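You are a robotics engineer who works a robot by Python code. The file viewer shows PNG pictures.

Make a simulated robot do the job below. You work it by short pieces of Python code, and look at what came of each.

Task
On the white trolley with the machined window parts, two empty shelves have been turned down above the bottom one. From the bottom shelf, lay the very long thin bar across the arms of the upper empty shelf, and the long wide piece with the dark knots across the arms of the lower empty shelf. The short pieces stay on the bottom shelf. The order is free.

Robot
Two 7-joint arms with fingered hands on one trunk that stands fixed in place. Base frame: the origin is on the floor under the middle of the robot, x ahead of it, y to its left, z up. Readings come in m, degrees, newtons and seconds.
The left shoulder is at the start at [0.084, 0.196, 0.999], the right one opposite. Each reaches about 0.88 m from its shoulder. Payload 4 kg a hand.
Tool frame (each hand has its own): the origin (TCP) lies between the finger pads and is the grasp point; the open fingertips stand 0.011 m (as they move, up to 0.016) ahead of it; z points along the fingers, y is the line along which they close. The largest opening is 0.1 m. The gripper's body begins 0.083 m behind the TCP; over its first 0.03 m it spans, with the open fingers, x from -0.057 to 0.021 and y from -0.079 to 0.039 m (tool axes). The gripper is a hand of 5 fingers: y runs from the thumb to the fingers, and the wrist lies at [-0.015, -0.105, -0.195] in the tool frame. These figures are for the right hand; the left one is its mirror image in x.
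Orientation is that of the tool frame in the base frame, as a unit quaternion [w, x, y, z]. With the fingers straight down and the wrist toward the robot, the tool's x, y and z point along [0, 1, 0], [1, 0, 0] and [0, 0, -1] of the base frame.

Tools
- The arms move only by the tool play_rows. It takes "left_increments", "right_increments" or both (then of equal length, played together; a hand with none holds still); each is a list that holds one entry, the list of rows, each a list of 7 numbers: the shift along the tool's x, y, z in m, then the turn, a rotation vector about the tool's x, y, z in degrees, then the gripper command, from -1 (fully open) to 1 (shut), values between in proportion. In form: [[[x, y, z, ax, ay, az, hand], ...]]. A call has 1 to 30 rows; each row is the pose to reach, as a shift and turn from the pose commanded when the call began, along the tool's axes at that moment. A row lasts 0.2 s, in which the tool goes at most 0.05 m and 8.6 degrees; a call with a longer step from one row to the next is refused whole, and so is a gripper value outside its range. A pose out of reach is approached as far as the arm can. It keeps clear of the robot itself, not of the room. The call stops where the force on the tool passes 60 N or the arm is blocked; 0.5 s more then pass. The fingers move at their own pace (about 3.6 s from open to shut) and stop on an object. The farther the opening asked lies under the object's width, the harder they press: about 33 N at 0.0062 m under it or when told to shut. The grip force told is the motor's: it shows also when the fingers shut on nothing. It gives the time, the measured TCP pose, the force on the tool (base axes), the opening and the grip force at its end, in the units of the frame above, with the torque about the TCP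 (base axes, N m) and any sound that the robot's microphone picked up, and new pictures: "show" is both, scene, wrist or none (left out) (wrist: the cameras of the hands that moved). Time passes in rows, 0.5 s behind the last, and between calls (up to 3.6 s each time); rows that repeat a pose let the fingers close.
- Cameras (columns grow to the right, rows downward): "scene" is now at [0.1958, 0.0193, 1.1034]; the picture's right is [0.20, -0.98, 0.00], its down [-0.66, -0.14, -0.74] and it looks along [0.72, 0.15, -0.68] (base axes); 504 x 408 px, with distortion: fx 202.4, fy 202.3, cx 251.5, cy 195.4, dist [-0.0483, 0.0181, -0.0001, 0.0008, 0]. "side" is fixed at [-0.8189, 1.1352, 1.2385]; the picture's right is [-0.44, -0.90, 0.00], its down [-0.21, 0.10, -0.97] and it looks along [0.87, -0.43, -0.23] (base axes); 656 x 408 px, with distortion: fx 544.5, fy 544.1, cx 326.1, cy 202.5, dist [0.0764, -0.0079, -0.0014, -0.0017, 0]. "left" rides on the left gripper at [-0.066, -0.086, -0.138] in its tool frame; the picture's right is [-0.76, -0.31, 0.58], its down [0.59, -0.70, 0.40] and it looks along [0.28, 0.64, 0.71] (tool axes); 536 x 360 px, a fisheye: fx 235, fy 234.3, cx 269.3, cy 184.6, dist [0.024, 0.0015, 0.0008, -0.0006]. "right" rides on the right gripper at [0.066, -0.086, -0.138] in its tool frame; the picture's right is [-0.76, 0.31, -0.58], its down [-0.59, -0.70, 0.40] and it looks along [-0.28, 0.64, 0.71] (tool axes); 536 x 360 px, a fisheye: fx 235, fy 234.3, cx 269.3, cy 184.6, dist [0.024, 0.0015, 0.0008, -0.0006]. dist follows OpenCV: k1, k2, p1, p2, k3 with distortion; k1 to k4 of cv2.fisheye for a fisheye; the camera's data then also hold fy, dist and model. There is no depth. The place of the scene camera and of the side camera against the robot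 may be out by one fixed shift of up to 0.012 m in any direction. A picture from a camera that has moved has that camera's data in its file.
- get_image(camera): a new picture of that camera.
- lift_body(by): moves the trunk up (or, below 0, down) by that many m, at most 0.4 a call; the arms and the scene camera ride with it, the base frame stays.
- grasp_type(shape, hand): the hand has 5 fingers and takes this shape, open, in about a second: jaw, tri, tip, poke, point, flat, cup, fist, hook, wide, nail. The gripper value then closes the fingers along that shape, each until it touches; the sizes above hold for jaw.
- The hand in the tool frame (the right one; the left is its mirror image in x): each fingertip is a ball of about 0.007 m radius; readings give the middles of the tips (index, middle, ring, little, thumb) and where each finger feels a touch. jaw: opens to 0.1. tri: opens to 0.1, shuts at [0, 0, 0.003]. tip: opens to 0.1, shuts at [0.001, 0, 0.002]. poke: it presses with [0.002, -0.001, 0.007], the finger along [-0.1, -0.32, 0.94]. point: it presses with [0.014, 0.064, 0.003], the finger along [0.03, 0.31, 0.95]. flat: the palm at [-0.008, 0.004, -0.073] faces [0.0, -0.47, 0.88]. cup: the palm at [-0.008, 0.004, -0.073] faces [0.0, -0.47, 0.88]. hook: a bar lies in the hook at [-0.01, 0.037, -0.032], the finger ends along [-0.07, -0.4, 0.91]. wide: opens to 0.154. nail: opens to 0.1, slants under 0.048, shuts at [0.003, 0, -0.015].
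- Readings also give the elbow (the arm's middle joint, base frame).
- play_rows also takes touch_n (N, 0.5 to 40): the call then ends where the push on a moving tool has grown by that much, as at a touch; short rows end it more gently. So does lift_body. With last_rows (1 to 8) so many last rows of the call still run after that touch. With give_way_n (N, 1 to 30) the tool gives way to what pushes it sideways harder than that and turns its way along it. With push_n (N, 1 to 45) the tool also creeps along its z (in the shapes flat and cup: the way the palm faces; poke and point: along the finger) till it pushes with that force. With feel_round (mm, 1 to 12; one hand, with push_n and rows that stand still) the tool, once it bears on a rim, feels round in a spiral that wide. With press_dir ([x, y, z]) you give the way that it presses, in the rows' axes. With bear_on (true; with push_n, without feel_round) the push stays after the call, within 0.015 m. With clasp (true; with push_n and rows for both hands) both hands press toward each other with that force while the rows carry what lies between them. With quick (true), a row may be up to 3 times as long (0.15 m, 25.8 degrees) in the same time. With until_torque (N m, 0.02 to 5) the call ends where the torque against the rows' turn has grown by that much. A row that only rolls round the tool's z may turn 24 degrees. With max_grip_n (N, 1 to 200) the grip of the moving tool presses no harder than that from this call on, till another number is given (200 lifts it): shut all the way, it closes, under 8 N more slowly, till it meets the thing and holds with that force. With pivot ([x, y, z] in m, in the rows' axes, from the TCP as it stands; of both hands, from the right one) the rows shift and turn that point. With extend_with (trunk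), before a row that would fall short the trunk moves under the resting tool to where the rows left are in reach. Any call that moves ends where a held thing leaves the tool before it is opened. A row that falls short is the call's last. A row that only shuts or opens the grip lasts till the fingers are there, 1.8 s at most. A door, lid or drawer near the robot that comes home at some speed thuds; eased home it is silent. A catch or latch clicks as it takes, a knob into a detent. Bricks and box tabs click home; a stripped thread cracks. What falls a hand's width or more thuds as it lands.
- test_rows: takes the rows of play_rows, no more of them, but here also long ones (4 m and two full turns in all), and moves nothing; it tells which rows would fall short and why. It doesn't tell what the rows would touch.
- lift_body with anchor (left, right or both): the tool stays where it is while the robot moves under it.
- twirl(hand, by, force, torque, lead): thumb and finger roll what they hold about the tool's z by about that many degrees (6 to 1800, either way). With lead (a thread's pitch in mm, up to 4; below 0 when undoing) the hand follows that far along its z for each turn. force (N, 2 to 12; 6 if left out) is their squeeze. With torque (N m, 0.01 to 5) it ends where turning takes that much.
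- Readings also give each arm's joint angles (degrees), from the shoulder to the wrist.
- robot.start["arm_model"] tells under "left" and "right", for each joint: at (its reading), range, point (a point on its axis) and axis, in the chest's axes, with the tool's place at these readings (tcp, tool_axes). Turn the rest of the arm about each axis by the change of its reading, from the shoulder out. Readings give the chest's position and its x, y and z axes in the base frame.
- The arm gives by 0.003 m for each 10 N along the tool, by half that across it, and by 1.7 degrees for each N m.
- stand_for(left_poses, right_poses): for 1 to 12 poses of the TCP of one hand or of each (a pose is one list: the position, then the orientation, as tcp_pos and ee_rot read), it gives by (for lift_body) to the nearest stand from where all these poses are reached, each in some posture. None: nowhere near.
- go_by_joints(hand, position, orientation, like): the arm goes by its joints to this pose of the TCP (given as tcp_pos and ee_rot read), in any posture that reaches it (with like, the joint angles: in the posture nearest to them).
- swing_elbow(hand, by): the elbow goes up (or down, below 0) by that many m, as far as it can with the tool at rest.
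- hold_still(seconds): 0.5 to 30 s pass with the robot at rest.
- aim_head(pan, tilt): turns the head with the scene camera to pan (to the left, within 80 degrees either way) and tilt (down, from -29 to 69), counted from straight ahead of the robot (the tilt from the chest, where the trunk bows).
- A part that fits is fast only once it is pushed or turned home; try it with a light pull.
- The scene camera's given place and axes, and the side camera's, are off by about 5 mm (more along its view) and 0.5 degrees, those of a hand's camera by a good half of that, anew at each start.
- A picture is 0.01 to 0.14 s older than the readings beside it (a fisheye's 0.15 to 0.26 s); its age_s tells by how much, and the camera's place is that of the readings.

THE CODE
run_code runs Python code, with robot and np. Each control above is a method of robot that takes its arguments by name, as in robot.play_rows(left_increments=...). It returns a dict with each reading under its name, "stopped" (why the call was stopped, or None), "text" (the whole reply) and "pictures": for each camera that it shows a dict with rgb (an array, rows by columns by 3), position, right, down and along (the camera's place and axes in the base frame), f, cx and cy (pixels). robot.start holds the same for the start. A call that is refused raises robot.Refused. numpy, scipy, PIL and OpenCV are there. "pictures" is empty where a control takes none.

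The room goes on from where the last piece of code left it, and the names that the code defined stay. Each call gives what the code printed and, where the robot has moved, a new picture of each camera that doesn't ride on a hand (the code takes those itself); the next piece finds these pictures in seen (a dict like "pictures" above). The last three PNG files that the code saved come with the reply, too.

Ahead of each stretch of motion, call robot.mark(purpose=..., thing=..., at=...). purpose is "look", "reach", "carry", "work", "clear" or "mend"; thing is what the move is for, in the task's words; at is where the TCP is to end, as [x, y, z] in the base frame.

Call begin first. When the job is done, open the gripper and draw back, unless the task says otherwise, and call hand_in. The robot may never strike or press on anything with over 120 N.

Request:
begin()

```text
The code runs in /workdir/runs/start0.
t: 0.0
left_tcp_pos: [0.3794, 0.4252, 1.2458]
left_ee_rot: [0.0, 0.707, 0.707, 0.0]
left_force: [0.2, -1.1, 1.0]
left_torque: [0.01, 0.02, 0.03]
left_opening: 0.0998
left_grip_force: 0.1
left_shape: jaw
left_fingertips: [[-0.0065, 0.0551, -0.0002], [0.0114, 0.0565, 0.0049], [0.0282, 0.0576, -0.0002], [0.0426, 0.0528, -0.0212], [-0.0008, -0.058, 0.0025]]
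left_joint angles: [24.6, 123.6, 34.6, 81.8, 119.4, -98.9, 11.2]
left_elbow: [0.0634, 0.4738, 1.2037]
right_tcp_pos: [0.4456, 0.071, 1.2319]
right_ee_rot: [0.0, 0.707, 0.707, 0.0]
right_force: [-0.2, -0.3, -0.8]
right_torque: [0.01, -0.02, 0.02]
right_opening: 0.0999
right_grip_force: 0.0
right_shape: jaw
right_fingertips: [[0.006, 0.0543, 0.0], [-0.0107, 0.0565, 0.004], [-0.0284, 0.0569, -0.0001], [-0.0439, 0.0538, -0.0203], [-0.0002, -0.0582, 0.0027]]
right_joint angles: [146.0, 6.2, -66.4, 75.9, 90.7, -115.2, 71.3]
right_elbow: [0.3253, -0.2051, 1.2446]
trunk travel left (down, up): [-0.2, 0.547]
chest position: [0.0652, -0.0004, 1.0028]
chest axes: [[0.9766, 0.0, -0.2152], [-0.0001, 1.0, -0.0002], [0.2152, 0.0002, 0.9766]]
head pan, tilt: [11.6, 42.7]
at 0 s; pictures: scene, side
```

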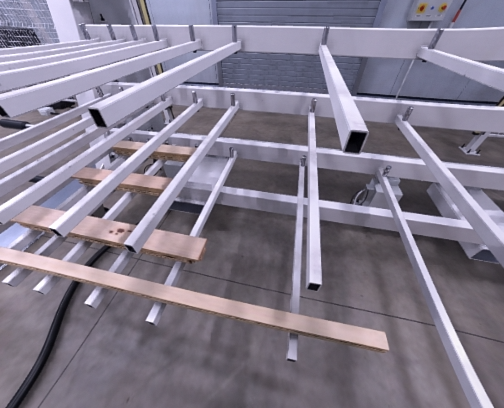

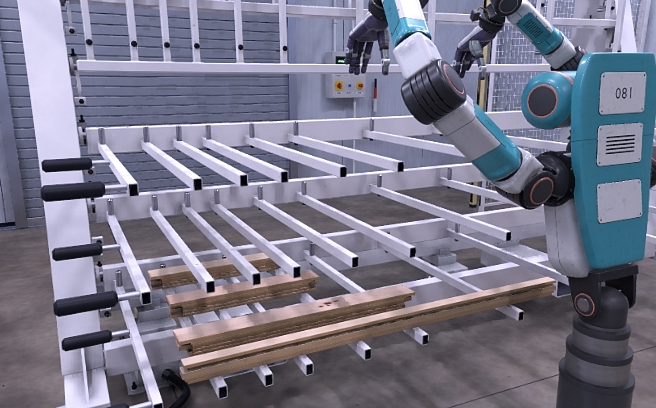

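```python
import cv2, json
from PIL import Image
s=robot.start
print(s.keys())
print(s['arm_model'])
for k,p in s['pictures'].items():
    print(k,{a:b for a,b in p.items() if a!='rgb'})
    Image.fromarray(p['rgb']).resize((p['rgb'].shape[1]*3,p['rgb'].shape[0]*3),Image.LANCZOS).save(f'{k}0.png')
print([m for m in dir(robot) if not m.startswith('_')])
```

```text
dict_keys(['stopped', 'text', 't', 'left_tcp_pos', 'left_ee_rot', 'left_force', 'left_torque', 'left_opening', 'left_grip_force', 'left_shape', 'left_fingertips', 'left_joint angles', 'left_elbow', 'right_tcp_pos', 'right_ee_rot', 'right_force', 'right_torque', 'right_opening', 'right_grip_force', 'right_shape', 'right_fingertips', 'right_joint angles', 'right_elbow', 'trunk travel left (down, up)', 'chest position', 'chest axes', 'head pan, tilt', 'pictures', 'arm_model'])
{'left': {'at': [24.58, 123.55, 34.61, 81.81, 119.35, -98.91, 11.23], 'range': [[-66.0, 170.0], [-23.0, 147.0], [-147.0, 147.0], [2.0, 144.0], [-164.0, 164.0], [-115.0, 115.0], [-172.0, 172.0]], 'point': [[0.0195, 0.125, 0.0002], [0.0195, 0.196, 0.0003], [-0.0042, 0.2818, 0.052], [-0.0427, 0.4725, 0.1963], [0.0, 0.4794, 0.2929], [0.1105, 0.438, 0.4731], [0.1522, 0.438, 0.4374]], 'axis': [[0.0, -1.0, -0.0002], [0.9092, 0.0, 0.4163], [0.2301, -0.8333, -0.5027], [0.802, 0.455, -0.387], [-0.5128, 0.1922, -0.8367], [-0.1262, -0.9809, -0.148], [-0.7595, -0.0005, 0.6506]], 'slides': [False, False, False, False, False, False, False], 'tcp': [0.2551, 0.4231, 0.3054], 'tool_axes': [[-0.0005, 1.0, 0.0002], [0.9766, 0.0005, 0.215], [0.215, 0.0003, -0.9766]]}, 'right': {'at': [146.02, 6.2, -66.37, 75.92, 90.73, -115.17, 71.27], 'range': [[-66.0, 170.0], [-23.0, 147.0], [-147.0, 147.0], [2.0, 144.0], [-164.0, 164.0], [-115.0, 115.0], [-172.0, 172.0]], 'point':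 [[0.0196, -0.1254, 0.0002], [0.0196, -0.1964, 0.0002], [0.0767, -0.2075, 0.0851], [0.2017, -0.2058, 0.2925], [0.2066, -0.1288, 0.365], [0.1778, 0.0558, 0.4722], [0.2195, 0.0558, 0.4364]], 'axis': [[0.0, -1.0, -0.0002], [0.8294, 0.0001, -0.5586], [0.5553, -0.1081, 0.8246], [-0.7841, -0.3985, 0.4758], [-0.1338, 0.8571, 0.4975], [0.616, -0.3213, 0.7192], [0.7595, 0.0, -0.6505]], 'slides': [False, False, False, False, False, False, False], 'tcp': [0.3224, 0.0708, 0.3044], 'tool_axes': [[0.0001, 1.0, 0.0001], [0.9766, -0.0002, 0.215], [0.215, 0.0001, -0.9766]]}}
scene {'position': array([0.1958, 0.0193, 1.1034]), 'right': array([ 2.016e-01, -9.795e-01,  1.000e-04]), 'down': array([-0.6639, -0.1367, -0.7352]), 'along': array([ 0.7201,  0.1482, -0.6778]), 'f': 202.4, 'cx': 251.5, 'cy': 195.4, 'fy': 202.3, 'dist': array([-0.0483,  0.0181, -0.0001,  0.0008,  0.    ]), 'model': 'radial', 'age_s': 0.04}
right {'position': array([0.3579, 0.1379, 1.3691]), 'right': array([ 0.3056, -0.7572,  0.5773]), 'down': array([-0.7038, -0.588 , -0.3986]), 'along': array([ 0.6413, -0.2845, -0.7127]), 'f': 235.0, 'cx': 269.3, 'cy': 184.6, 'fy': 234.3, 'dist': array([ 0.024 ,  0.0015,  0.0008, -0.0006]), 'model': 'fisheye', 'age_s': 0.177}
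left {'position': array([0.293 , 0.3567, 1.3846]), 'right': array([-0.3068, -0.7569, -0.577 ]), 'down': array([-0.7034,  0.5886, -0.3984]), 'along': array([ 0.6412,  0.2836, -0.713 ]), 'f': 235.0, 'cx': 269.3, 'cy': 184.6, 'fy': 234.3, 'dist': array([ 0.024 ,  0.0015,  0.0008, -0.0006]), 'model': 'fisheye', 'age_s': 0.178}
side {'position': array([-0.8189,  1.1352,  1.2385]), 'right': array([-0.4397, -0.8981,  0.    ]), 'down': array([-0.2073,  0.1015, -0.973 ]), 'along': array([ 0.8739, -0.4278, -0.2309]), 'f': 544.5, 'cx': 326.1, 'cy': 202.5, 'fy': 544.1, 'dist': array([ 0.0764, -0.0079, -0.0014, -0.0017,  0.    ]), 'model': 'radial', 'age_s': 0.039}
['Refused', 'start']
at 0 s; pictures: right0.png, left0.png, side0.png
```

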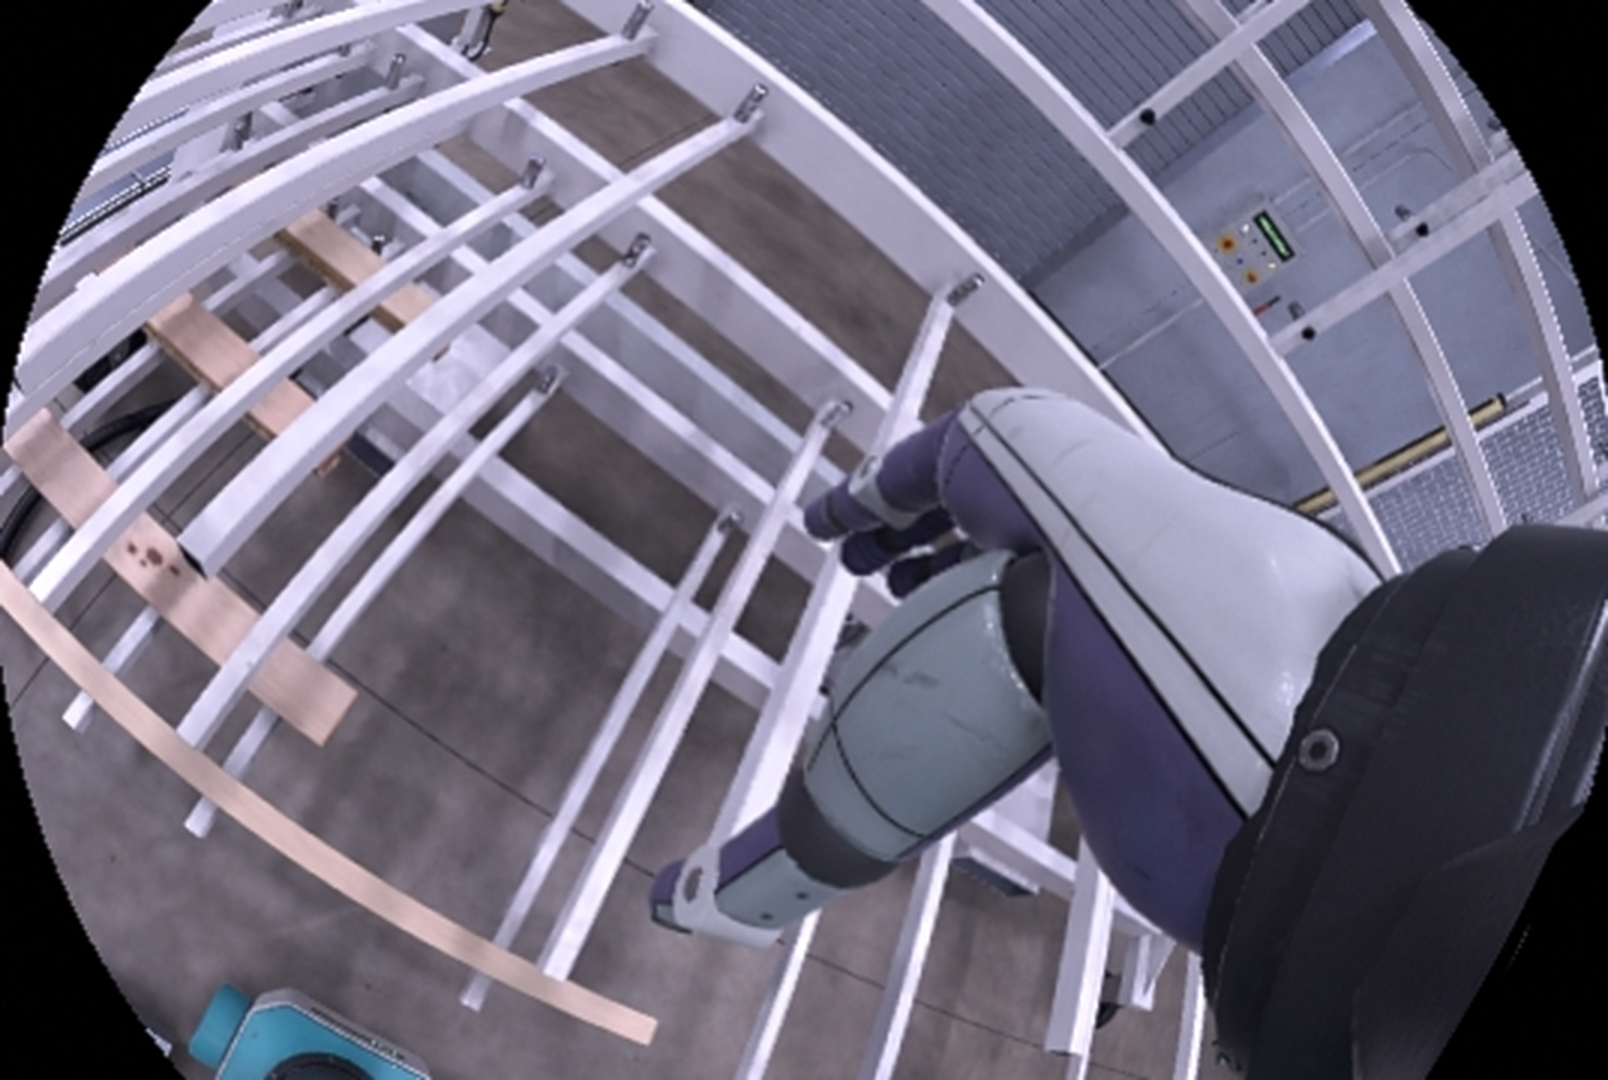

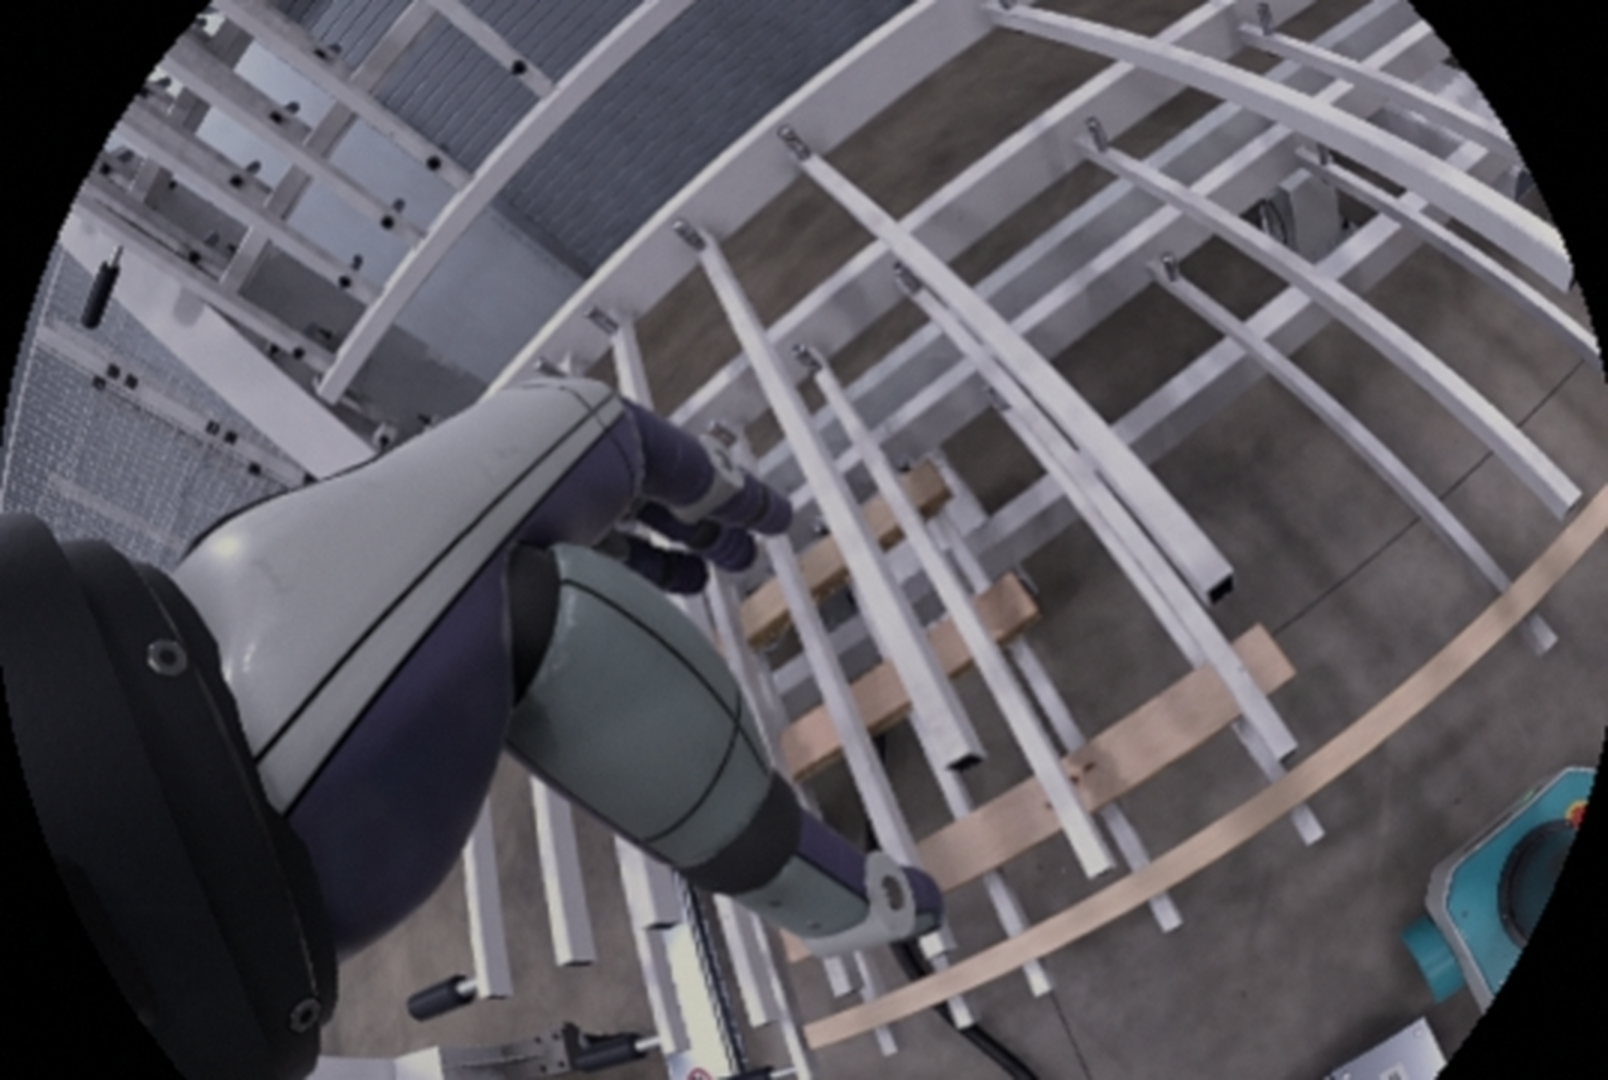

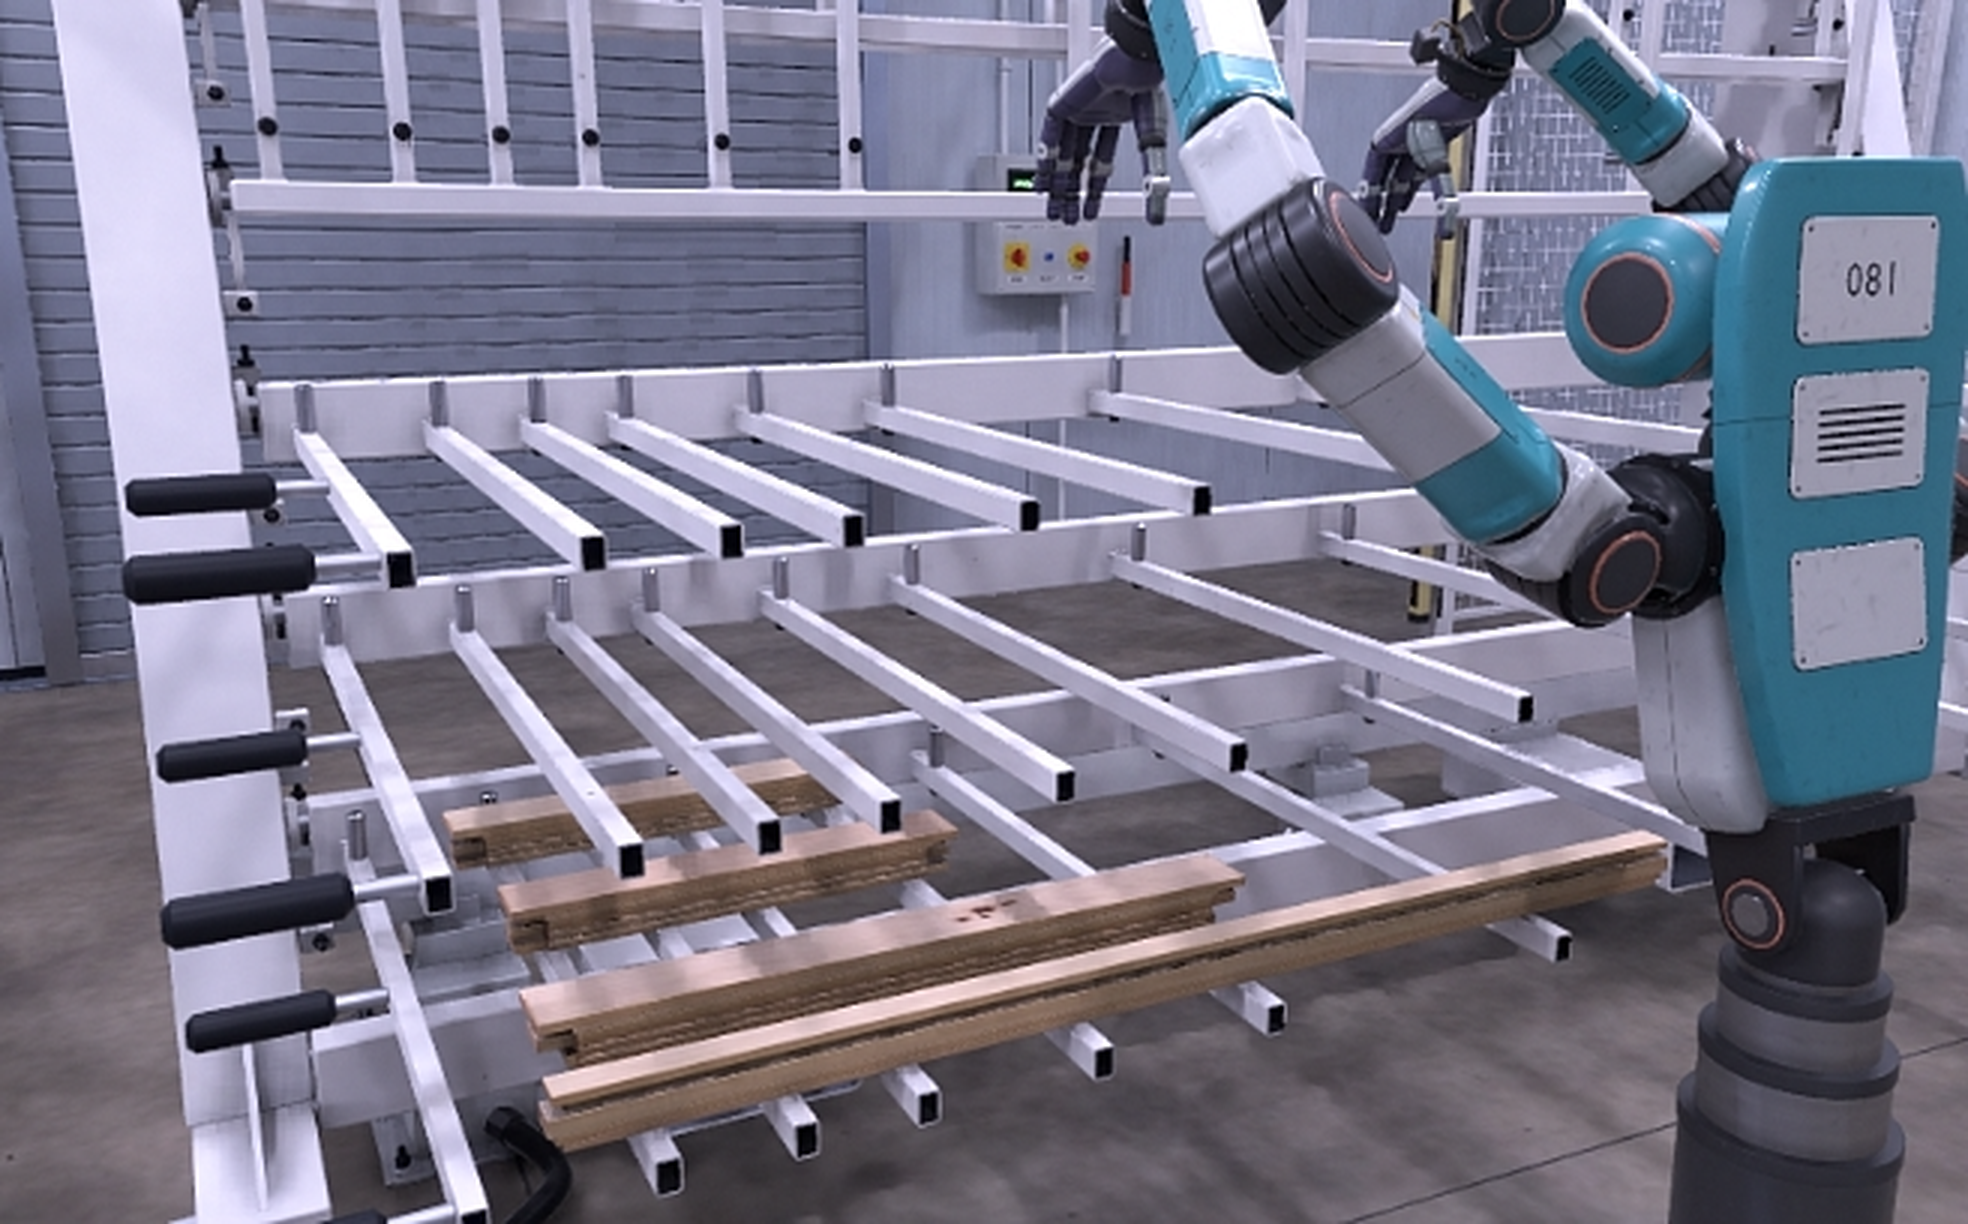

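View /workdir/runs/start0/scene0.png

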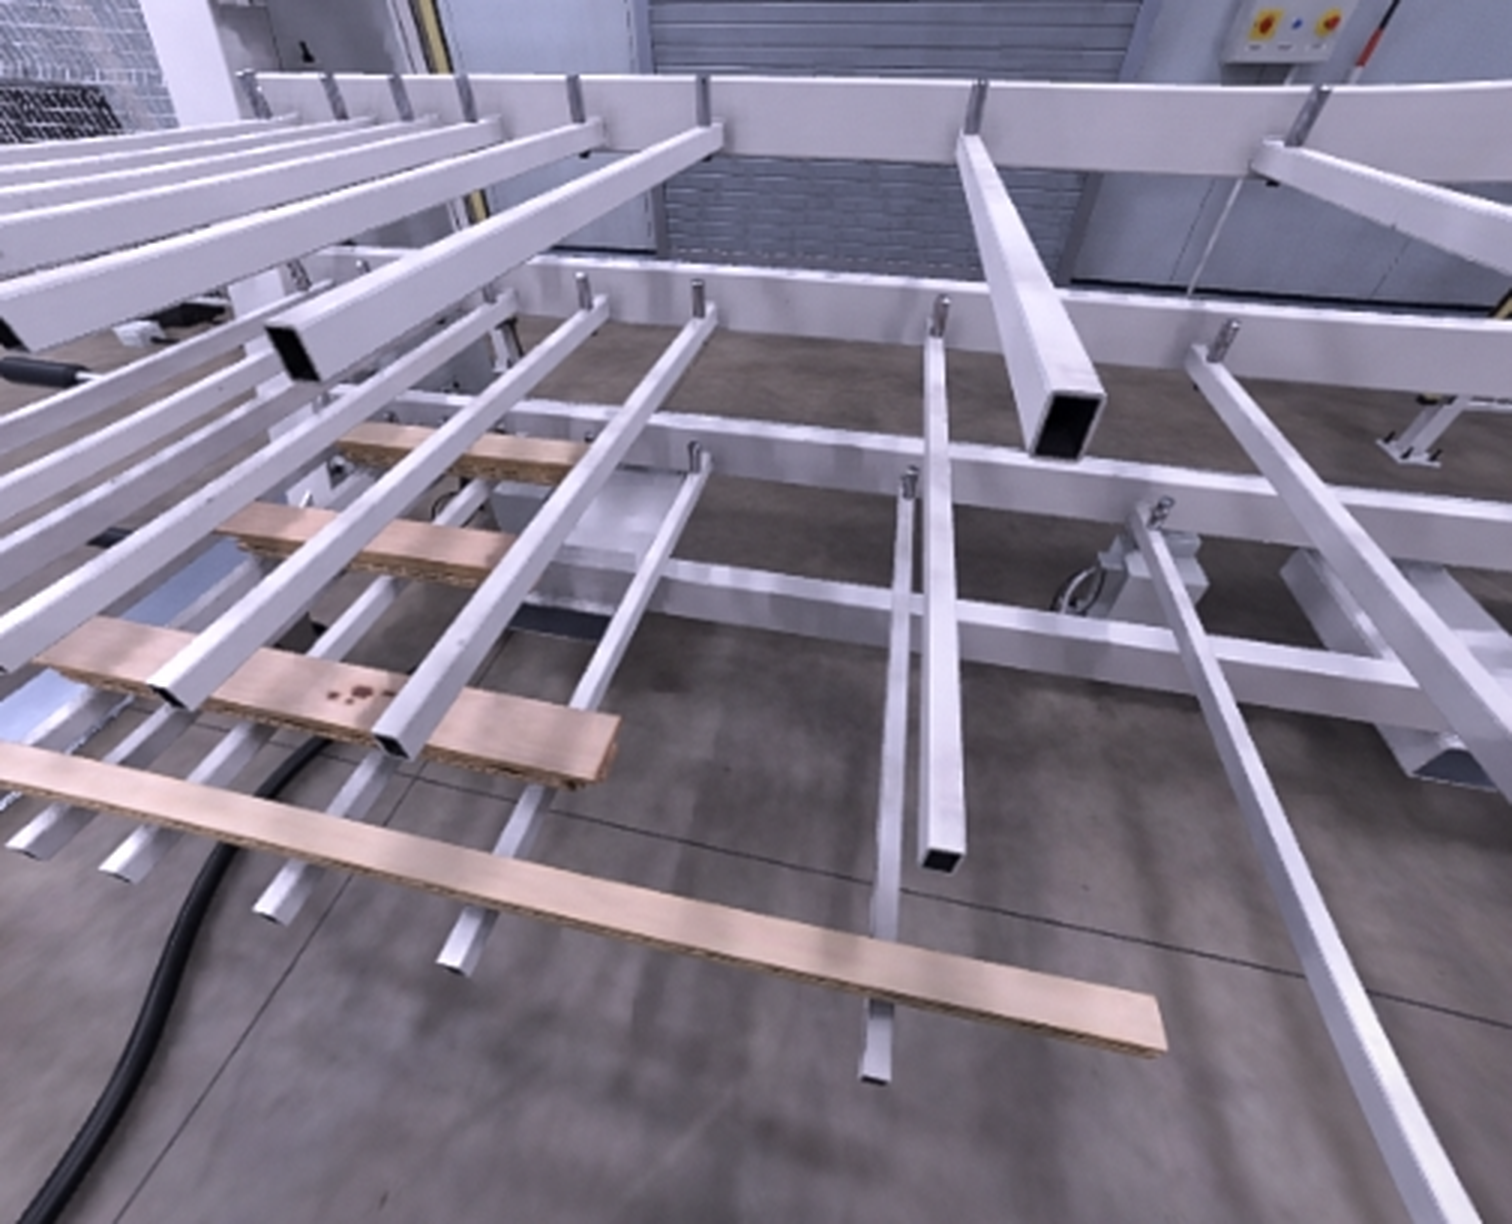

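```python
from scipy.spatial.transform import Rotation as Rot
np.set_printoptions(precision=4,suppress=True,linewidth=160)
def Kof(p): return np.array([[p['f'],0,p['cx']],[0,p.get('fy',p['f']),p['cy']],[0,0,1.]])
def Rof(p): return np.array([p['right'],p['down'],p['along']],float)
def ray(p,u,v):
    pt=np.array([[[u,v]]],float)
    if p['model']=='fisheye': n=cv2.fisheye.undistortPoints(pt,Kof(p),np.array(p['dist'],float))[0,0]
    else: n=cv2.undistortPointsIter(pt,Kof(p),np.array(p['dist'],float),None,None,(3,100,1e-9))[0,0]
    d=Rof(p).T@np.array([n[0],n[1],1]); return np.array(p['position'],float),d/np.linalg.norm(d)
def proj(p,X):
    X=np.atleast_2d(np.array(X,float)); c=(X-p['position'])@Rof(p).T
    if p['model']=='fisheye':
        r=np.hypot(c[:,0],c[:,1])+1e-12; th=np.arctan2(r,c[:,2]); k=p['dist']
        td=th*(1+k[0]*th**2+k[1]*th**4+k[2]*th**6+k[3]*th**8)
        return np.c_[p['f']*td*c[:,0]/r+p['cx'],p['fy']*td*c[:,1]/r+p['cy']]
    return cv2.projectPoints(c.reshape(-1,1,3),np.zeros(3),np.zeros(3),Kof(p),np.array(p['dist'],float))[0].reshape(-1,2)
def tri(obs):
    A=np.zeros((3,3));b=np.zeros(3)
    for p,u,v in obs:
        o,d=ray(p,u,v);M=np.eye(3)-np.outer(d,d);A+=M;b+=M@o
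    X=np.linalg.solve(A,b)
    return X,[np.round(proj(p,X)[0]-[u,v],1).tolist() for p,u,v in obs]
def onz(p,u,v,z):
    o,d=ray(p,u,v);return o+d*(z-o[2])/d[2]
P0=s['pictures']
def U(c,u,v,P=None,k=3): return ((P or P0)[c],(u+.5)/k-.5,(v+.5)/k-.5)
pts={
'U6':[U('side',1202,498),U('scene',293,353),U('left',1220,588),U('right',190,562)],
'U5':[U('side',1029,514),U('left',965,763)],
'U6peg':[U('side',887,366),U('scene',703,77),U('left',785,130),U('right',760,88)],
'U7peg':[U('side',1115,356),U('scene',981,82),U('right',980,280)],
'M5':[U('side',1065,785),U('scene',168,697),U('left',1102,873)],
'M6':[U('side',1238,756),U('scene',392,747),U('left',1287,755)],
'M7':[U('side',1524,707),U('scene',941,860),U('left',1572,508),U('right',553,978)],
'M6peg':[U('side',912,547),U('scene',697,281),U('left',900,268),U('right',645,237)],
'M7peg':[U('side',1140,526),U('scene',944,298),U('left',1092,120),U('right',848,405)],
'B3':[U('side',806,1140),U('scene',22,853),U('left',965,1027)],
'B4':[U('side',928,1107),U('scene',116,876),U('left',1044,993)],
'B5':[U('side',1102,1061),U('scene',268,916),U('left',1172,928)],
'B6':[U('side',1275,1017),U('scene',453,969),U('left',1315,840),U('right',194,832)],
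'B7':[U('side',1563,945),U('scene',875,1079),U('left',1548,648),U('right',470,1006)],
'B6peg':[U('side',936,730),U('scene',694,443),U('left',1168,257),U('right',555,368)],
'barRF':[U('side',1666,843),U('scene',1167,1049),U('right',651,1045)],
'barRB':[U('side',1640,830),U('scene',1156,997),U('right',657,1021)],
'barLF':[U('side',553,1097),U('left',810,1049)],
'barLB':[U('side',541,1078),U('left',803,1025)],
'wideRF':[U('side',1246,876),U('scene',596,779),U('left',1296,671),U('right',323,745)],
'wideRB':[U('side',1207,853),U('scene',620,715),U('left',1261,623),U('right',359,694)],
'wideLB':[U('side',519,991),U('scene',98,615),U('right',42,408)],
'wideLF':[U('side',535,1026),U('scene',30,660),U('right',5,447)],
'knot':[U('side',985,910),U('scene',362,692),U('right',153,556)],
}
T={}
for k,o in pts.items():
    X,e=tri(o);T[k]=X;print(k,X,e)
```

```text
U6 [0.4326 0.2954 0.9921] [[-0.6, -1.1], [1.4, 0.4], [-0.0, 2.1], [1.0, 0.9]]
U5 [0.436  0.4739 0.9883] [[-0.6, -0.2], [1.0, 0.1]]
U6peg [1.1658 0.293  1.0604] [[1.0, -1.8], [-1.0, 3.3], [-0.8, 1.2], [2.1, -0.1]]
U7peg [ 1.1672 -0.0519  1.059 ] [[0.8, -1.2], [-2.3, 3.5], [1.5, -0.4]]
M5 [0.361  0.4766 0.7624] [[-0.7, -0.7], [1.6, 0.2], [0.4, 0.9]]
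M6 [0.3606 0.2947 0.7613] [[-0.4, -0.3], [1.2, -0.3], [0.2, 1.0]]
M7 [ 0.3598 -0.0511  0.7615] [[0.4, 0.1], [-1.7, -1.4], [-0.8, 0.5], [1.3, 1.3]]
M6peg [1.0984 0.2936 0.832 ] [[0.1, -1.8], [-0.3, 2.1], [-0.7, 0.6], [1.0, 0.3]]
M7peg [ 1.0978 -0.0527  0.8316] [[0.0, -1.7], [-1.5, 2.0], [-0.5, 1.2], [2.2, 0.7]]
B3 [0.2893 0.7505 0.536 ] [[-2.4, -1.6], [0.7, 0.6], [1.2, 0.4]]
B4 [0.2896 0.6434 0.5353] [[-1.7, -1.1], [0.9, 0.5], [0.7, 0.5]]
B5 [0.2899 0.4779 0.535 ] [[-1.2, -0.7], [0.8, 0.5], [0.4, 0.5]]
B6 [0.2897 0.2969 0.5344] [[-1.1, -0.3], [-0.0, -0.4], [-0.4, 0.5], [0.9, 1.4]]
B7 [ 0.2883 -0.0497  0.5353] [[-0.6, 0.1], [-1.2, -0.6], [-0.5, 0.3], [1.3, 1.4]]
B6peg [0.8908 0.2238 0.7155] [[32.6, -23.7], [5.2, -3.8], [-38.2, 37.1], [4.8, 15.3]]
barRF [ 0.3352 -0.2368  0.594 ] [[0.0, 0.2], [-2.7, -1.4], [1.1, 0.9]]
barRB [ 0.3645 -0.2321  0.5994] [[0.2, 0.1], [-3.9, -1.3], [1.7, 1.0]]
barLF [0.3316 0.9325 0.5976] [[-1.9, -1.1], [1.3, 0.2]]
barLB [0.3658 0.9335 0.5956] [[-1.4, -0.8], [1.0, 0.1]]
wideRF [0.4472 0.2214 0.599 ] [[-1.3, -0.6], [-0.3, 0.1], [-0.5, 0.9], [1.5, 1.6]]
wideRB [0.5145 0.2218 0.6011] [[-1.0, -1.1], [0.1, 1.0], [-0.9, 0.9], [1.2, 1.0]]
wideLB [0.5344 0.8772 0.5652] [[15.5, 4.5], [14.0, 5.0], [-9.8, -16.1]]
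wideLF [0.4628 0.8756 0.5655] [[17.0, 4.5], [17.6, 4.6], [-11.2, -16.7]]
knot [0.4848 0.4966 0.6024] [[-1.8, -1.3], [-0.0, 0.7], [0.4, 1.3]]
at 0 s; pictures: none, as the robot has not moved
```

```python
def avg(cam,n=6):
    ps=[robot.get_image(camera=cam) for _ in range(n)]
    ps=[q['pictures'][cam] for q in ps]
    p=dict(ps[-1]);p['rgb']=np.mean([q['rgb'].astype(float) for q in ps],0).round().astype(np.uint8);return p
def crop(p,x0,y0,x1,y1,k,name,g=1.0):
    im=p['rgb'][y0:y1,x0:x1]
    if g!=1: im=(255*(im/255.)**g).astype(np.uint8)
    Image.fromarray(im).resize(((x1-x0)*k,(y1-y0)*k),Image.BICUBIC).save(name)
A0={c:avg(c) for c in ['side','scene','left','right']}
crop(A0['side'],140,250,290,405,9,'a.png',0.8)
crop(A0['side'],370,260,570,350,8,'b.png',0.8)
crop(A0['scene'],0,130,220,330,7,'c.png',0.8)
```

```text
at 0 s; pictures: a.png, b.png, c.png
```

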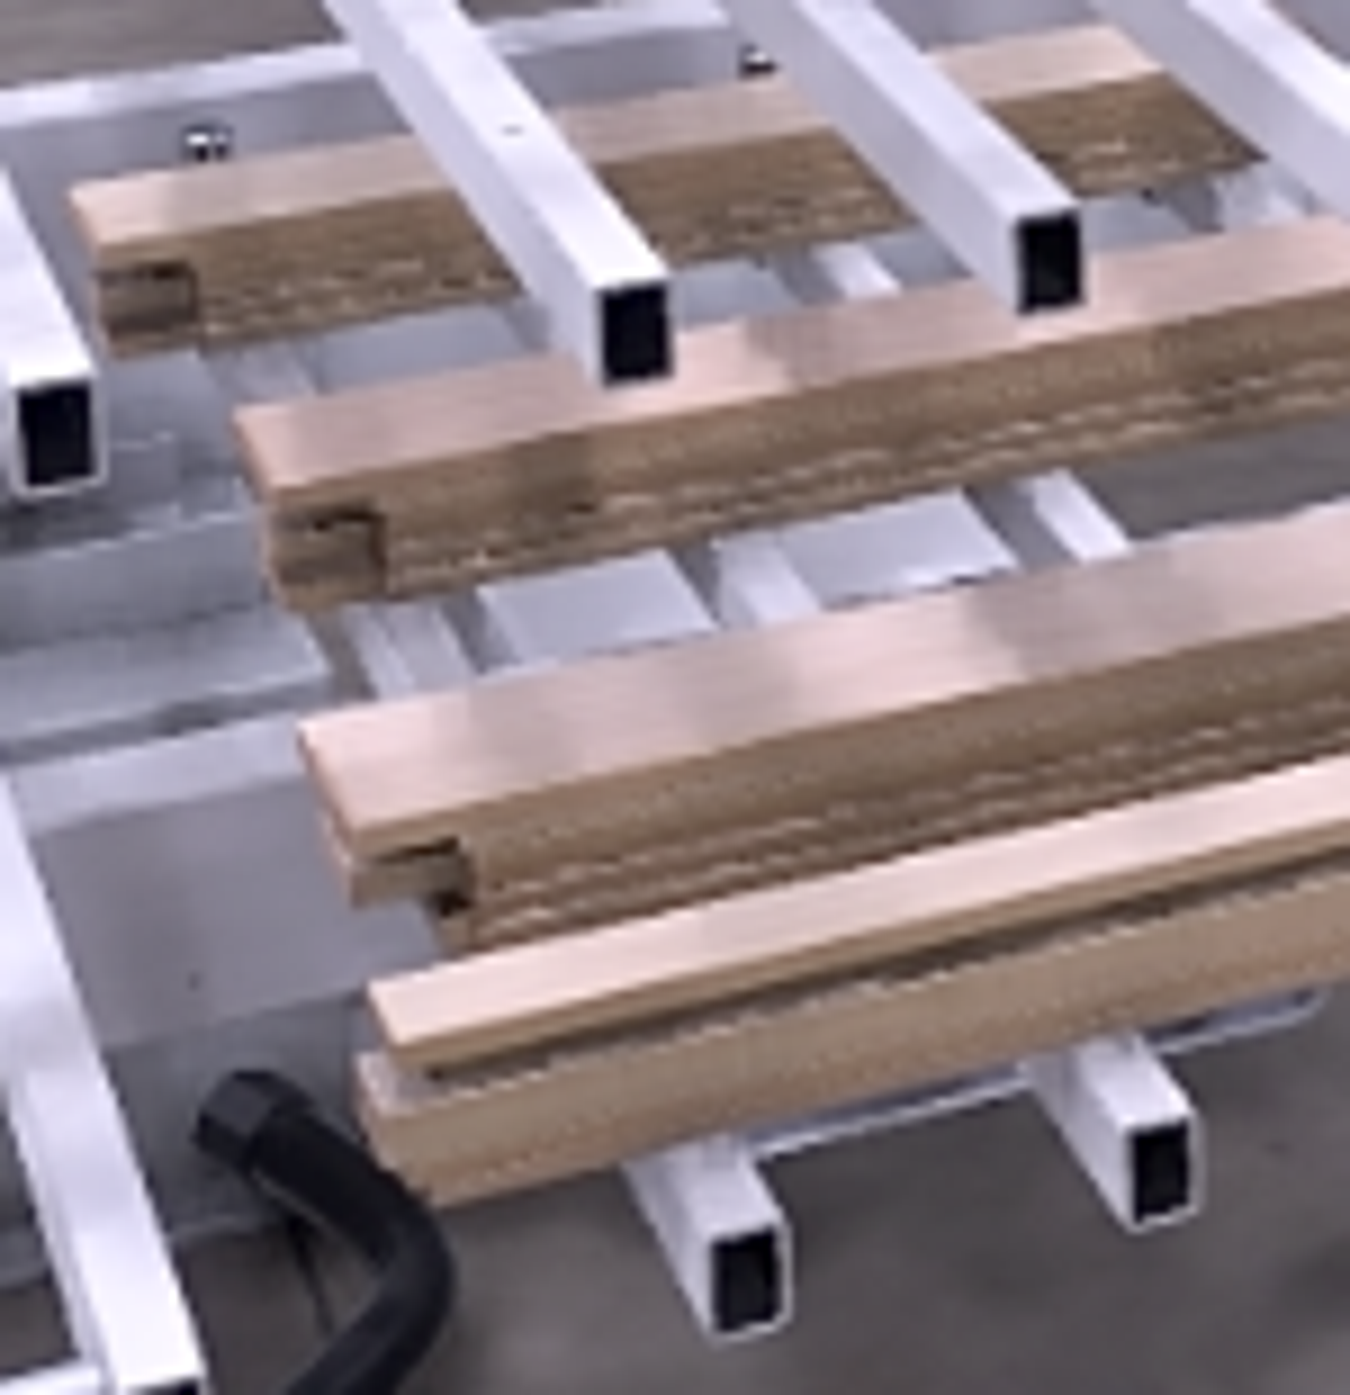

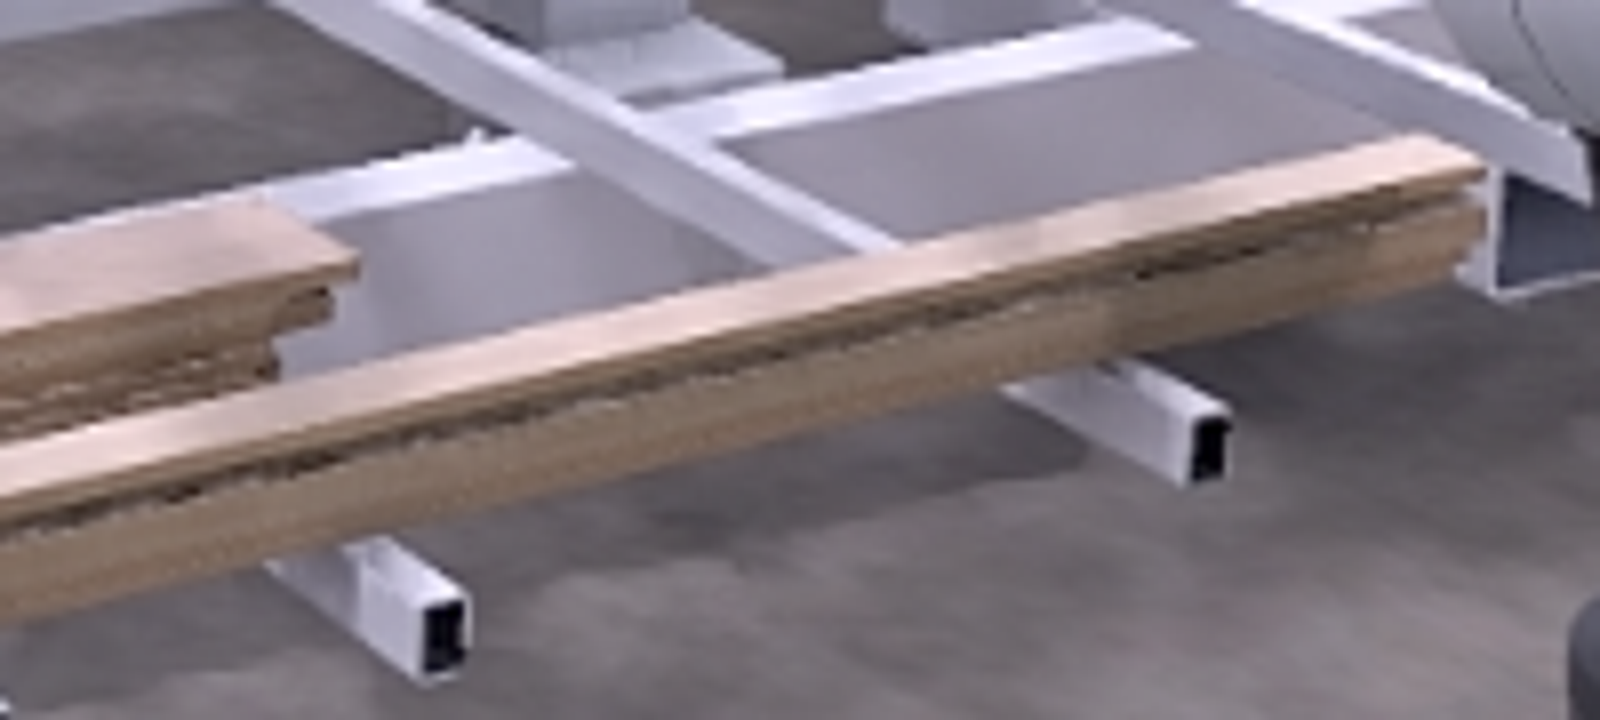

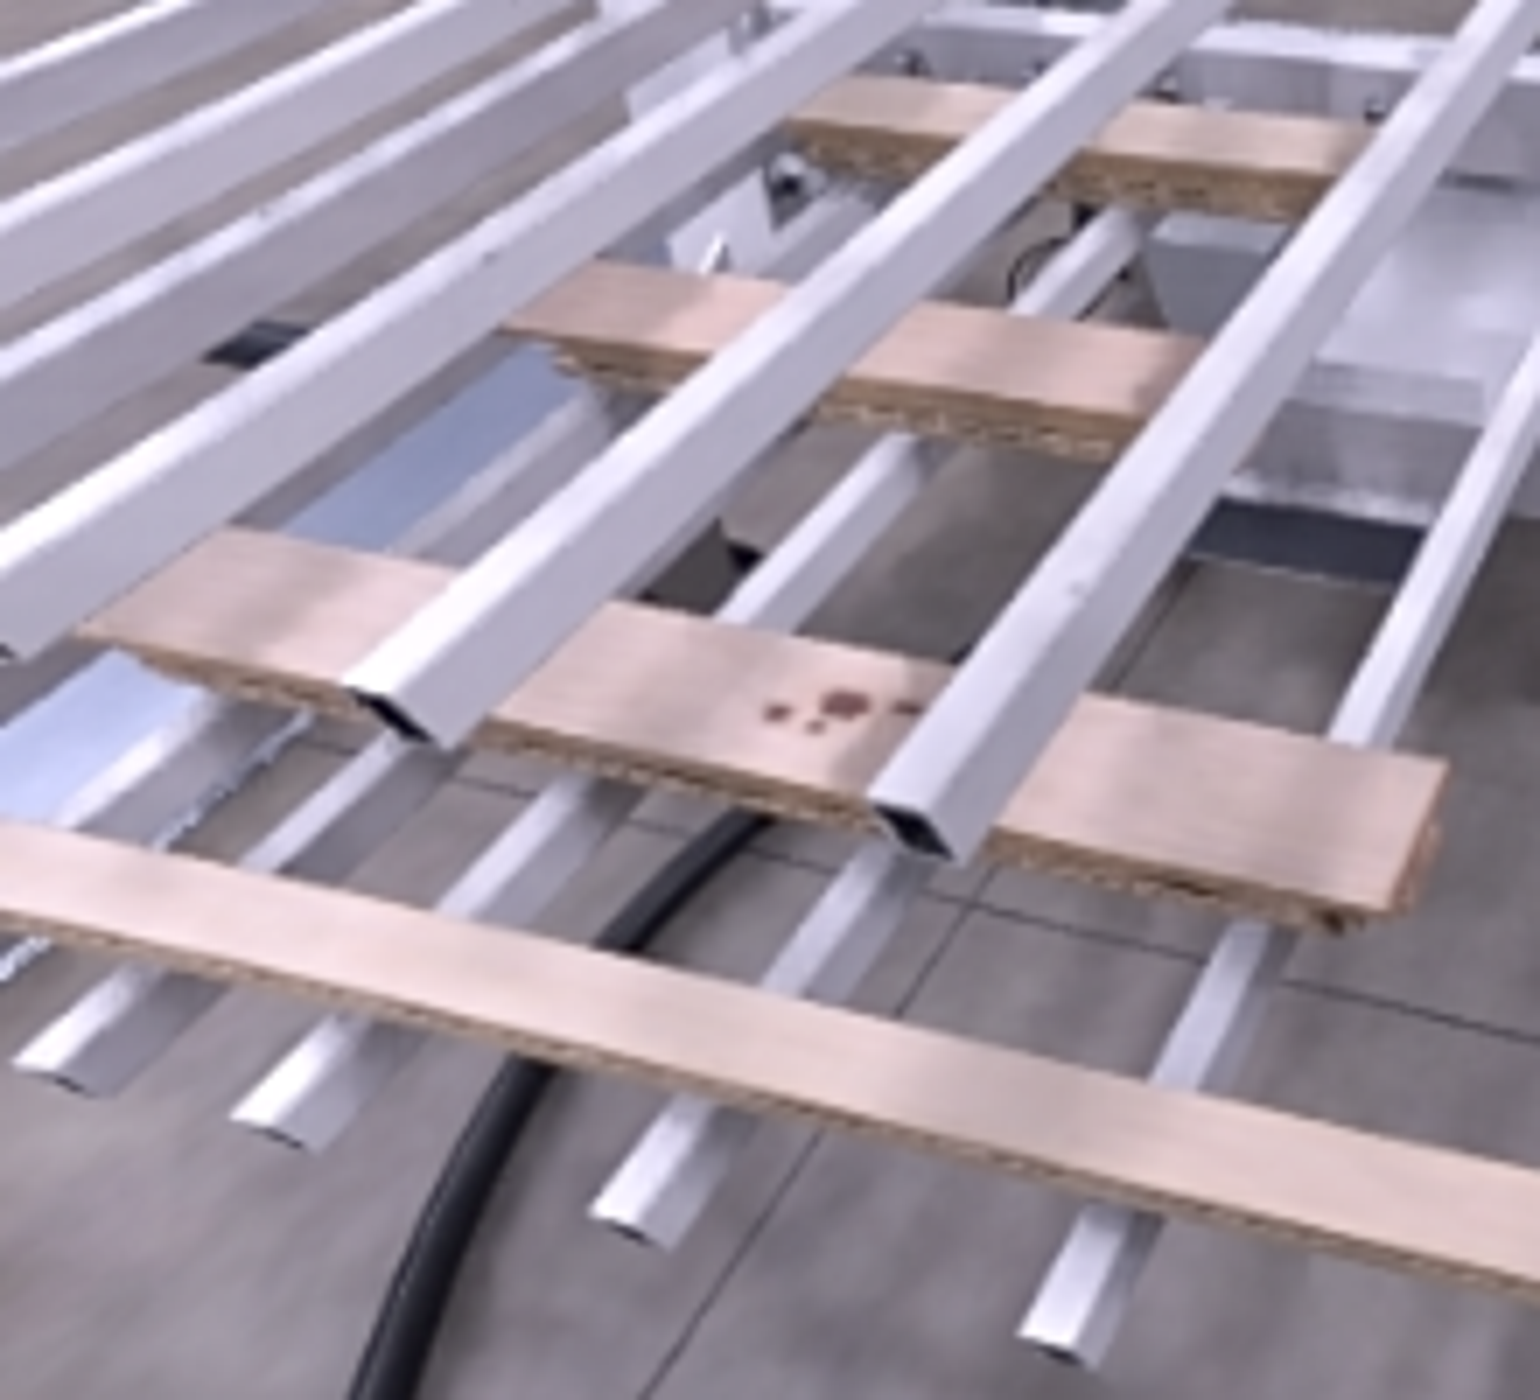

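```python
from scipy.optimize import least_squares
good={k:v for k,v in pts.items() if k not in('B6peg','wideLB','wideLF')}
names={id(P0[c]):c for c in P0}
cams=['side','scene','left','right']
sig={'side':(.009,.5),'scene':(.009,.5),'left':(.003,.3),'right':(.003,.3)}
def adj(p,d):
    q=dict(p);R=Rot.from_rotvec(np.radians(d[3:])).as_matrix()
    q['position']=np.array(p['position'])+d[:3]
    for a in('right','down','along'): q[a]=R@np.array(p[a])
    return q
keys=list(good)
def res(x):
    C={c:adj(P0[c],x[6*i:6*i+6]) for i,c in enumerate(cams)};r=[]
    for i,c in enumerate(cams): r+=list(x[6*i:6*i+3]/sig[c][0])+list(x[6*i+3:6*i+6]/sig[c][1])
    X=dict(zip(keys,x[24:].reshape(-1,3)))
    for k in keys:
        for p,u,v in good[k]: r+=list((proj(C[names[id(p)]],X[k])[0]-[u,v])/0.5)
    for g in (['U5','U6'],['M5','M6','M7'],['B3','B4','B5','B6','B7'],['U6peg','U7peg'],['M6peg','M7peg'],['barRF','barRB','barLF','barLB'],['wideRF','wideRB','knot']):
        z=np.array([X[k][2] for k in g]);r+=list((z-z.mean())/0.001)
    return np.array(r)
sol=least_squares(res,np.r_[np.zeros(24),np.concatenate([T[k] for k in keys])],loss='soft_l1')
D={c:sol.x[6*i:6*i+6] for i,c in enumerate(cams)}
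print(D, np.sqrt(np.mean(sol.fun**2)))
for k,X in zip(keys,sol.x[24:].reshape(-1,3)): print(k,X);T[k]=X
C0={c:adj(A0[c],D[c]) for c in cams}
def cz(p,x0,y0,k,u,v,z): return onz(p,x0+(u+.5)/k-.5,y0+(v+.5)/k-.5,z)
zw=T['knot'][2];zb=T['barRF'][2]
print('wide L',cz(C0['side'],140,250,9,298,722,zw),cz(C0['side'],140,250,9,355,832,zw))
print('wide R',cz(C0['side'],370,260,8,255,194,zw),cz(C0['side'],370,260,8,360,255,zw))
print('bar L',cz(C0['side'],140,250,9,366,985,zb),cz(C0['side'],140,250,9,397,1046,zb))
print('bar R',cz(C0['side'],370,260,8,1418,133,zb),cz(C0['side'],370,260,8,1485,163,zb))
for nm,z,L in(('U',T['U6'][2],[(400,570),(594,553),(732,541),(853,530),(1029,514),(1202,498)]),('M',T['M6'][2],[(438,893),(631,860),(769,836),(889,815),(1065,785),(1238,756),(1524,707)]),('B',T['B6'][2],[(669,1176),(806,1140),(928,1107),(1102,1061),(1275,1017),(1563,945)])):
    print(nm,[cz(C0['side'],0,0,3,u,v,z)[:2].round(3).tolist() for u,v in L])
crop(A0['left'],230,270,350,360,10,'a.png',0.8)
```

```text
{'side': array([ 0.0054,  0.0062, -0.0001,  0.0324, -0.2157, -0.3043]), 'scene': array([ 0.0084,  0.0033,  0.0002, -0.1931,  0.6053,  0.1816]), 'left': array([-0.001 ,  0.0006, -0.0031, -0.0612, -0.0088,  0.3022]), 'right': array([-0.0002, -0.0017,  0.0031, -0.3169,  0.0424, -0.0104])} 0.5203696013771748
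U6 [0.433  0.2944 0.9925]
U5 [0.433  0.4744 0.9926]
U6peg [1.1637 0.2934 1.0596]
U7peg [ 1.1627 -0.0508  1.0597]
M5 [0.3615 0.4758 0.7649]
M6 [0.3611 0.2948 0.7648]
M7 [ 0.3606 -0.0503  0.7652]
M6peg [1.0943 0.2936 0.833 ]
M7peg [ 1.0948 -0.0509  0.8331]
B3 [0.2892 0.7484 0.5385]
B4 [0.2897 0.6422 0.5384]
B5 [0.2904 0.4775 0.5385]
B6 [0.29   0.2955 0.5383]
B7 [ 0.2896 -0.0502  0.5385]
barRF [ 0.3356 -0.2358  0.6014]
barRB [ 0.366  -0.2347  0.6021]
barLF [0.3299 0.9307 0.6023]
barLB [0.3632 0.9322 0.6018]
wideRF [0.4464 0.2203 0.6036]
wideRB [0.5138 0.2208 0.6041]
knot [0.4851 0.4939 0.6042]
wide L [0.5158 0.9191 0.6042] [0.4423 0.9185 0.6042]
wide R [0.5126 0.2232 0.6042] [0.4441 0.2225 0.6042]
bar L [0.364  0.9318 0.6014] [0.3303 0.9313 0.6014]
bar R [ 0.3691 -0.2374  0.6014] [ 0.3341 -0.2346  0.6014]
U [[0.429, 0.996], [0.43, 0.856], [0.431, 0.746], [0.432, 0.641], [0.435, 0.474], [0.437, 0.291]]
M [[0.365, 0.996], [0.363, 0.856], [0.363, 0.746], [0.363, 0.642], [0.362, 0.476], [0.361, 0.295], [0.363, -0.051]]
B [[0.289, 0.857], [0.289, 0.748], [0.29, 0.642], [0.29, 0.478], [0.29, 0.296], [0.29, -0.051]]
at 0 s; pictures: a.png
```

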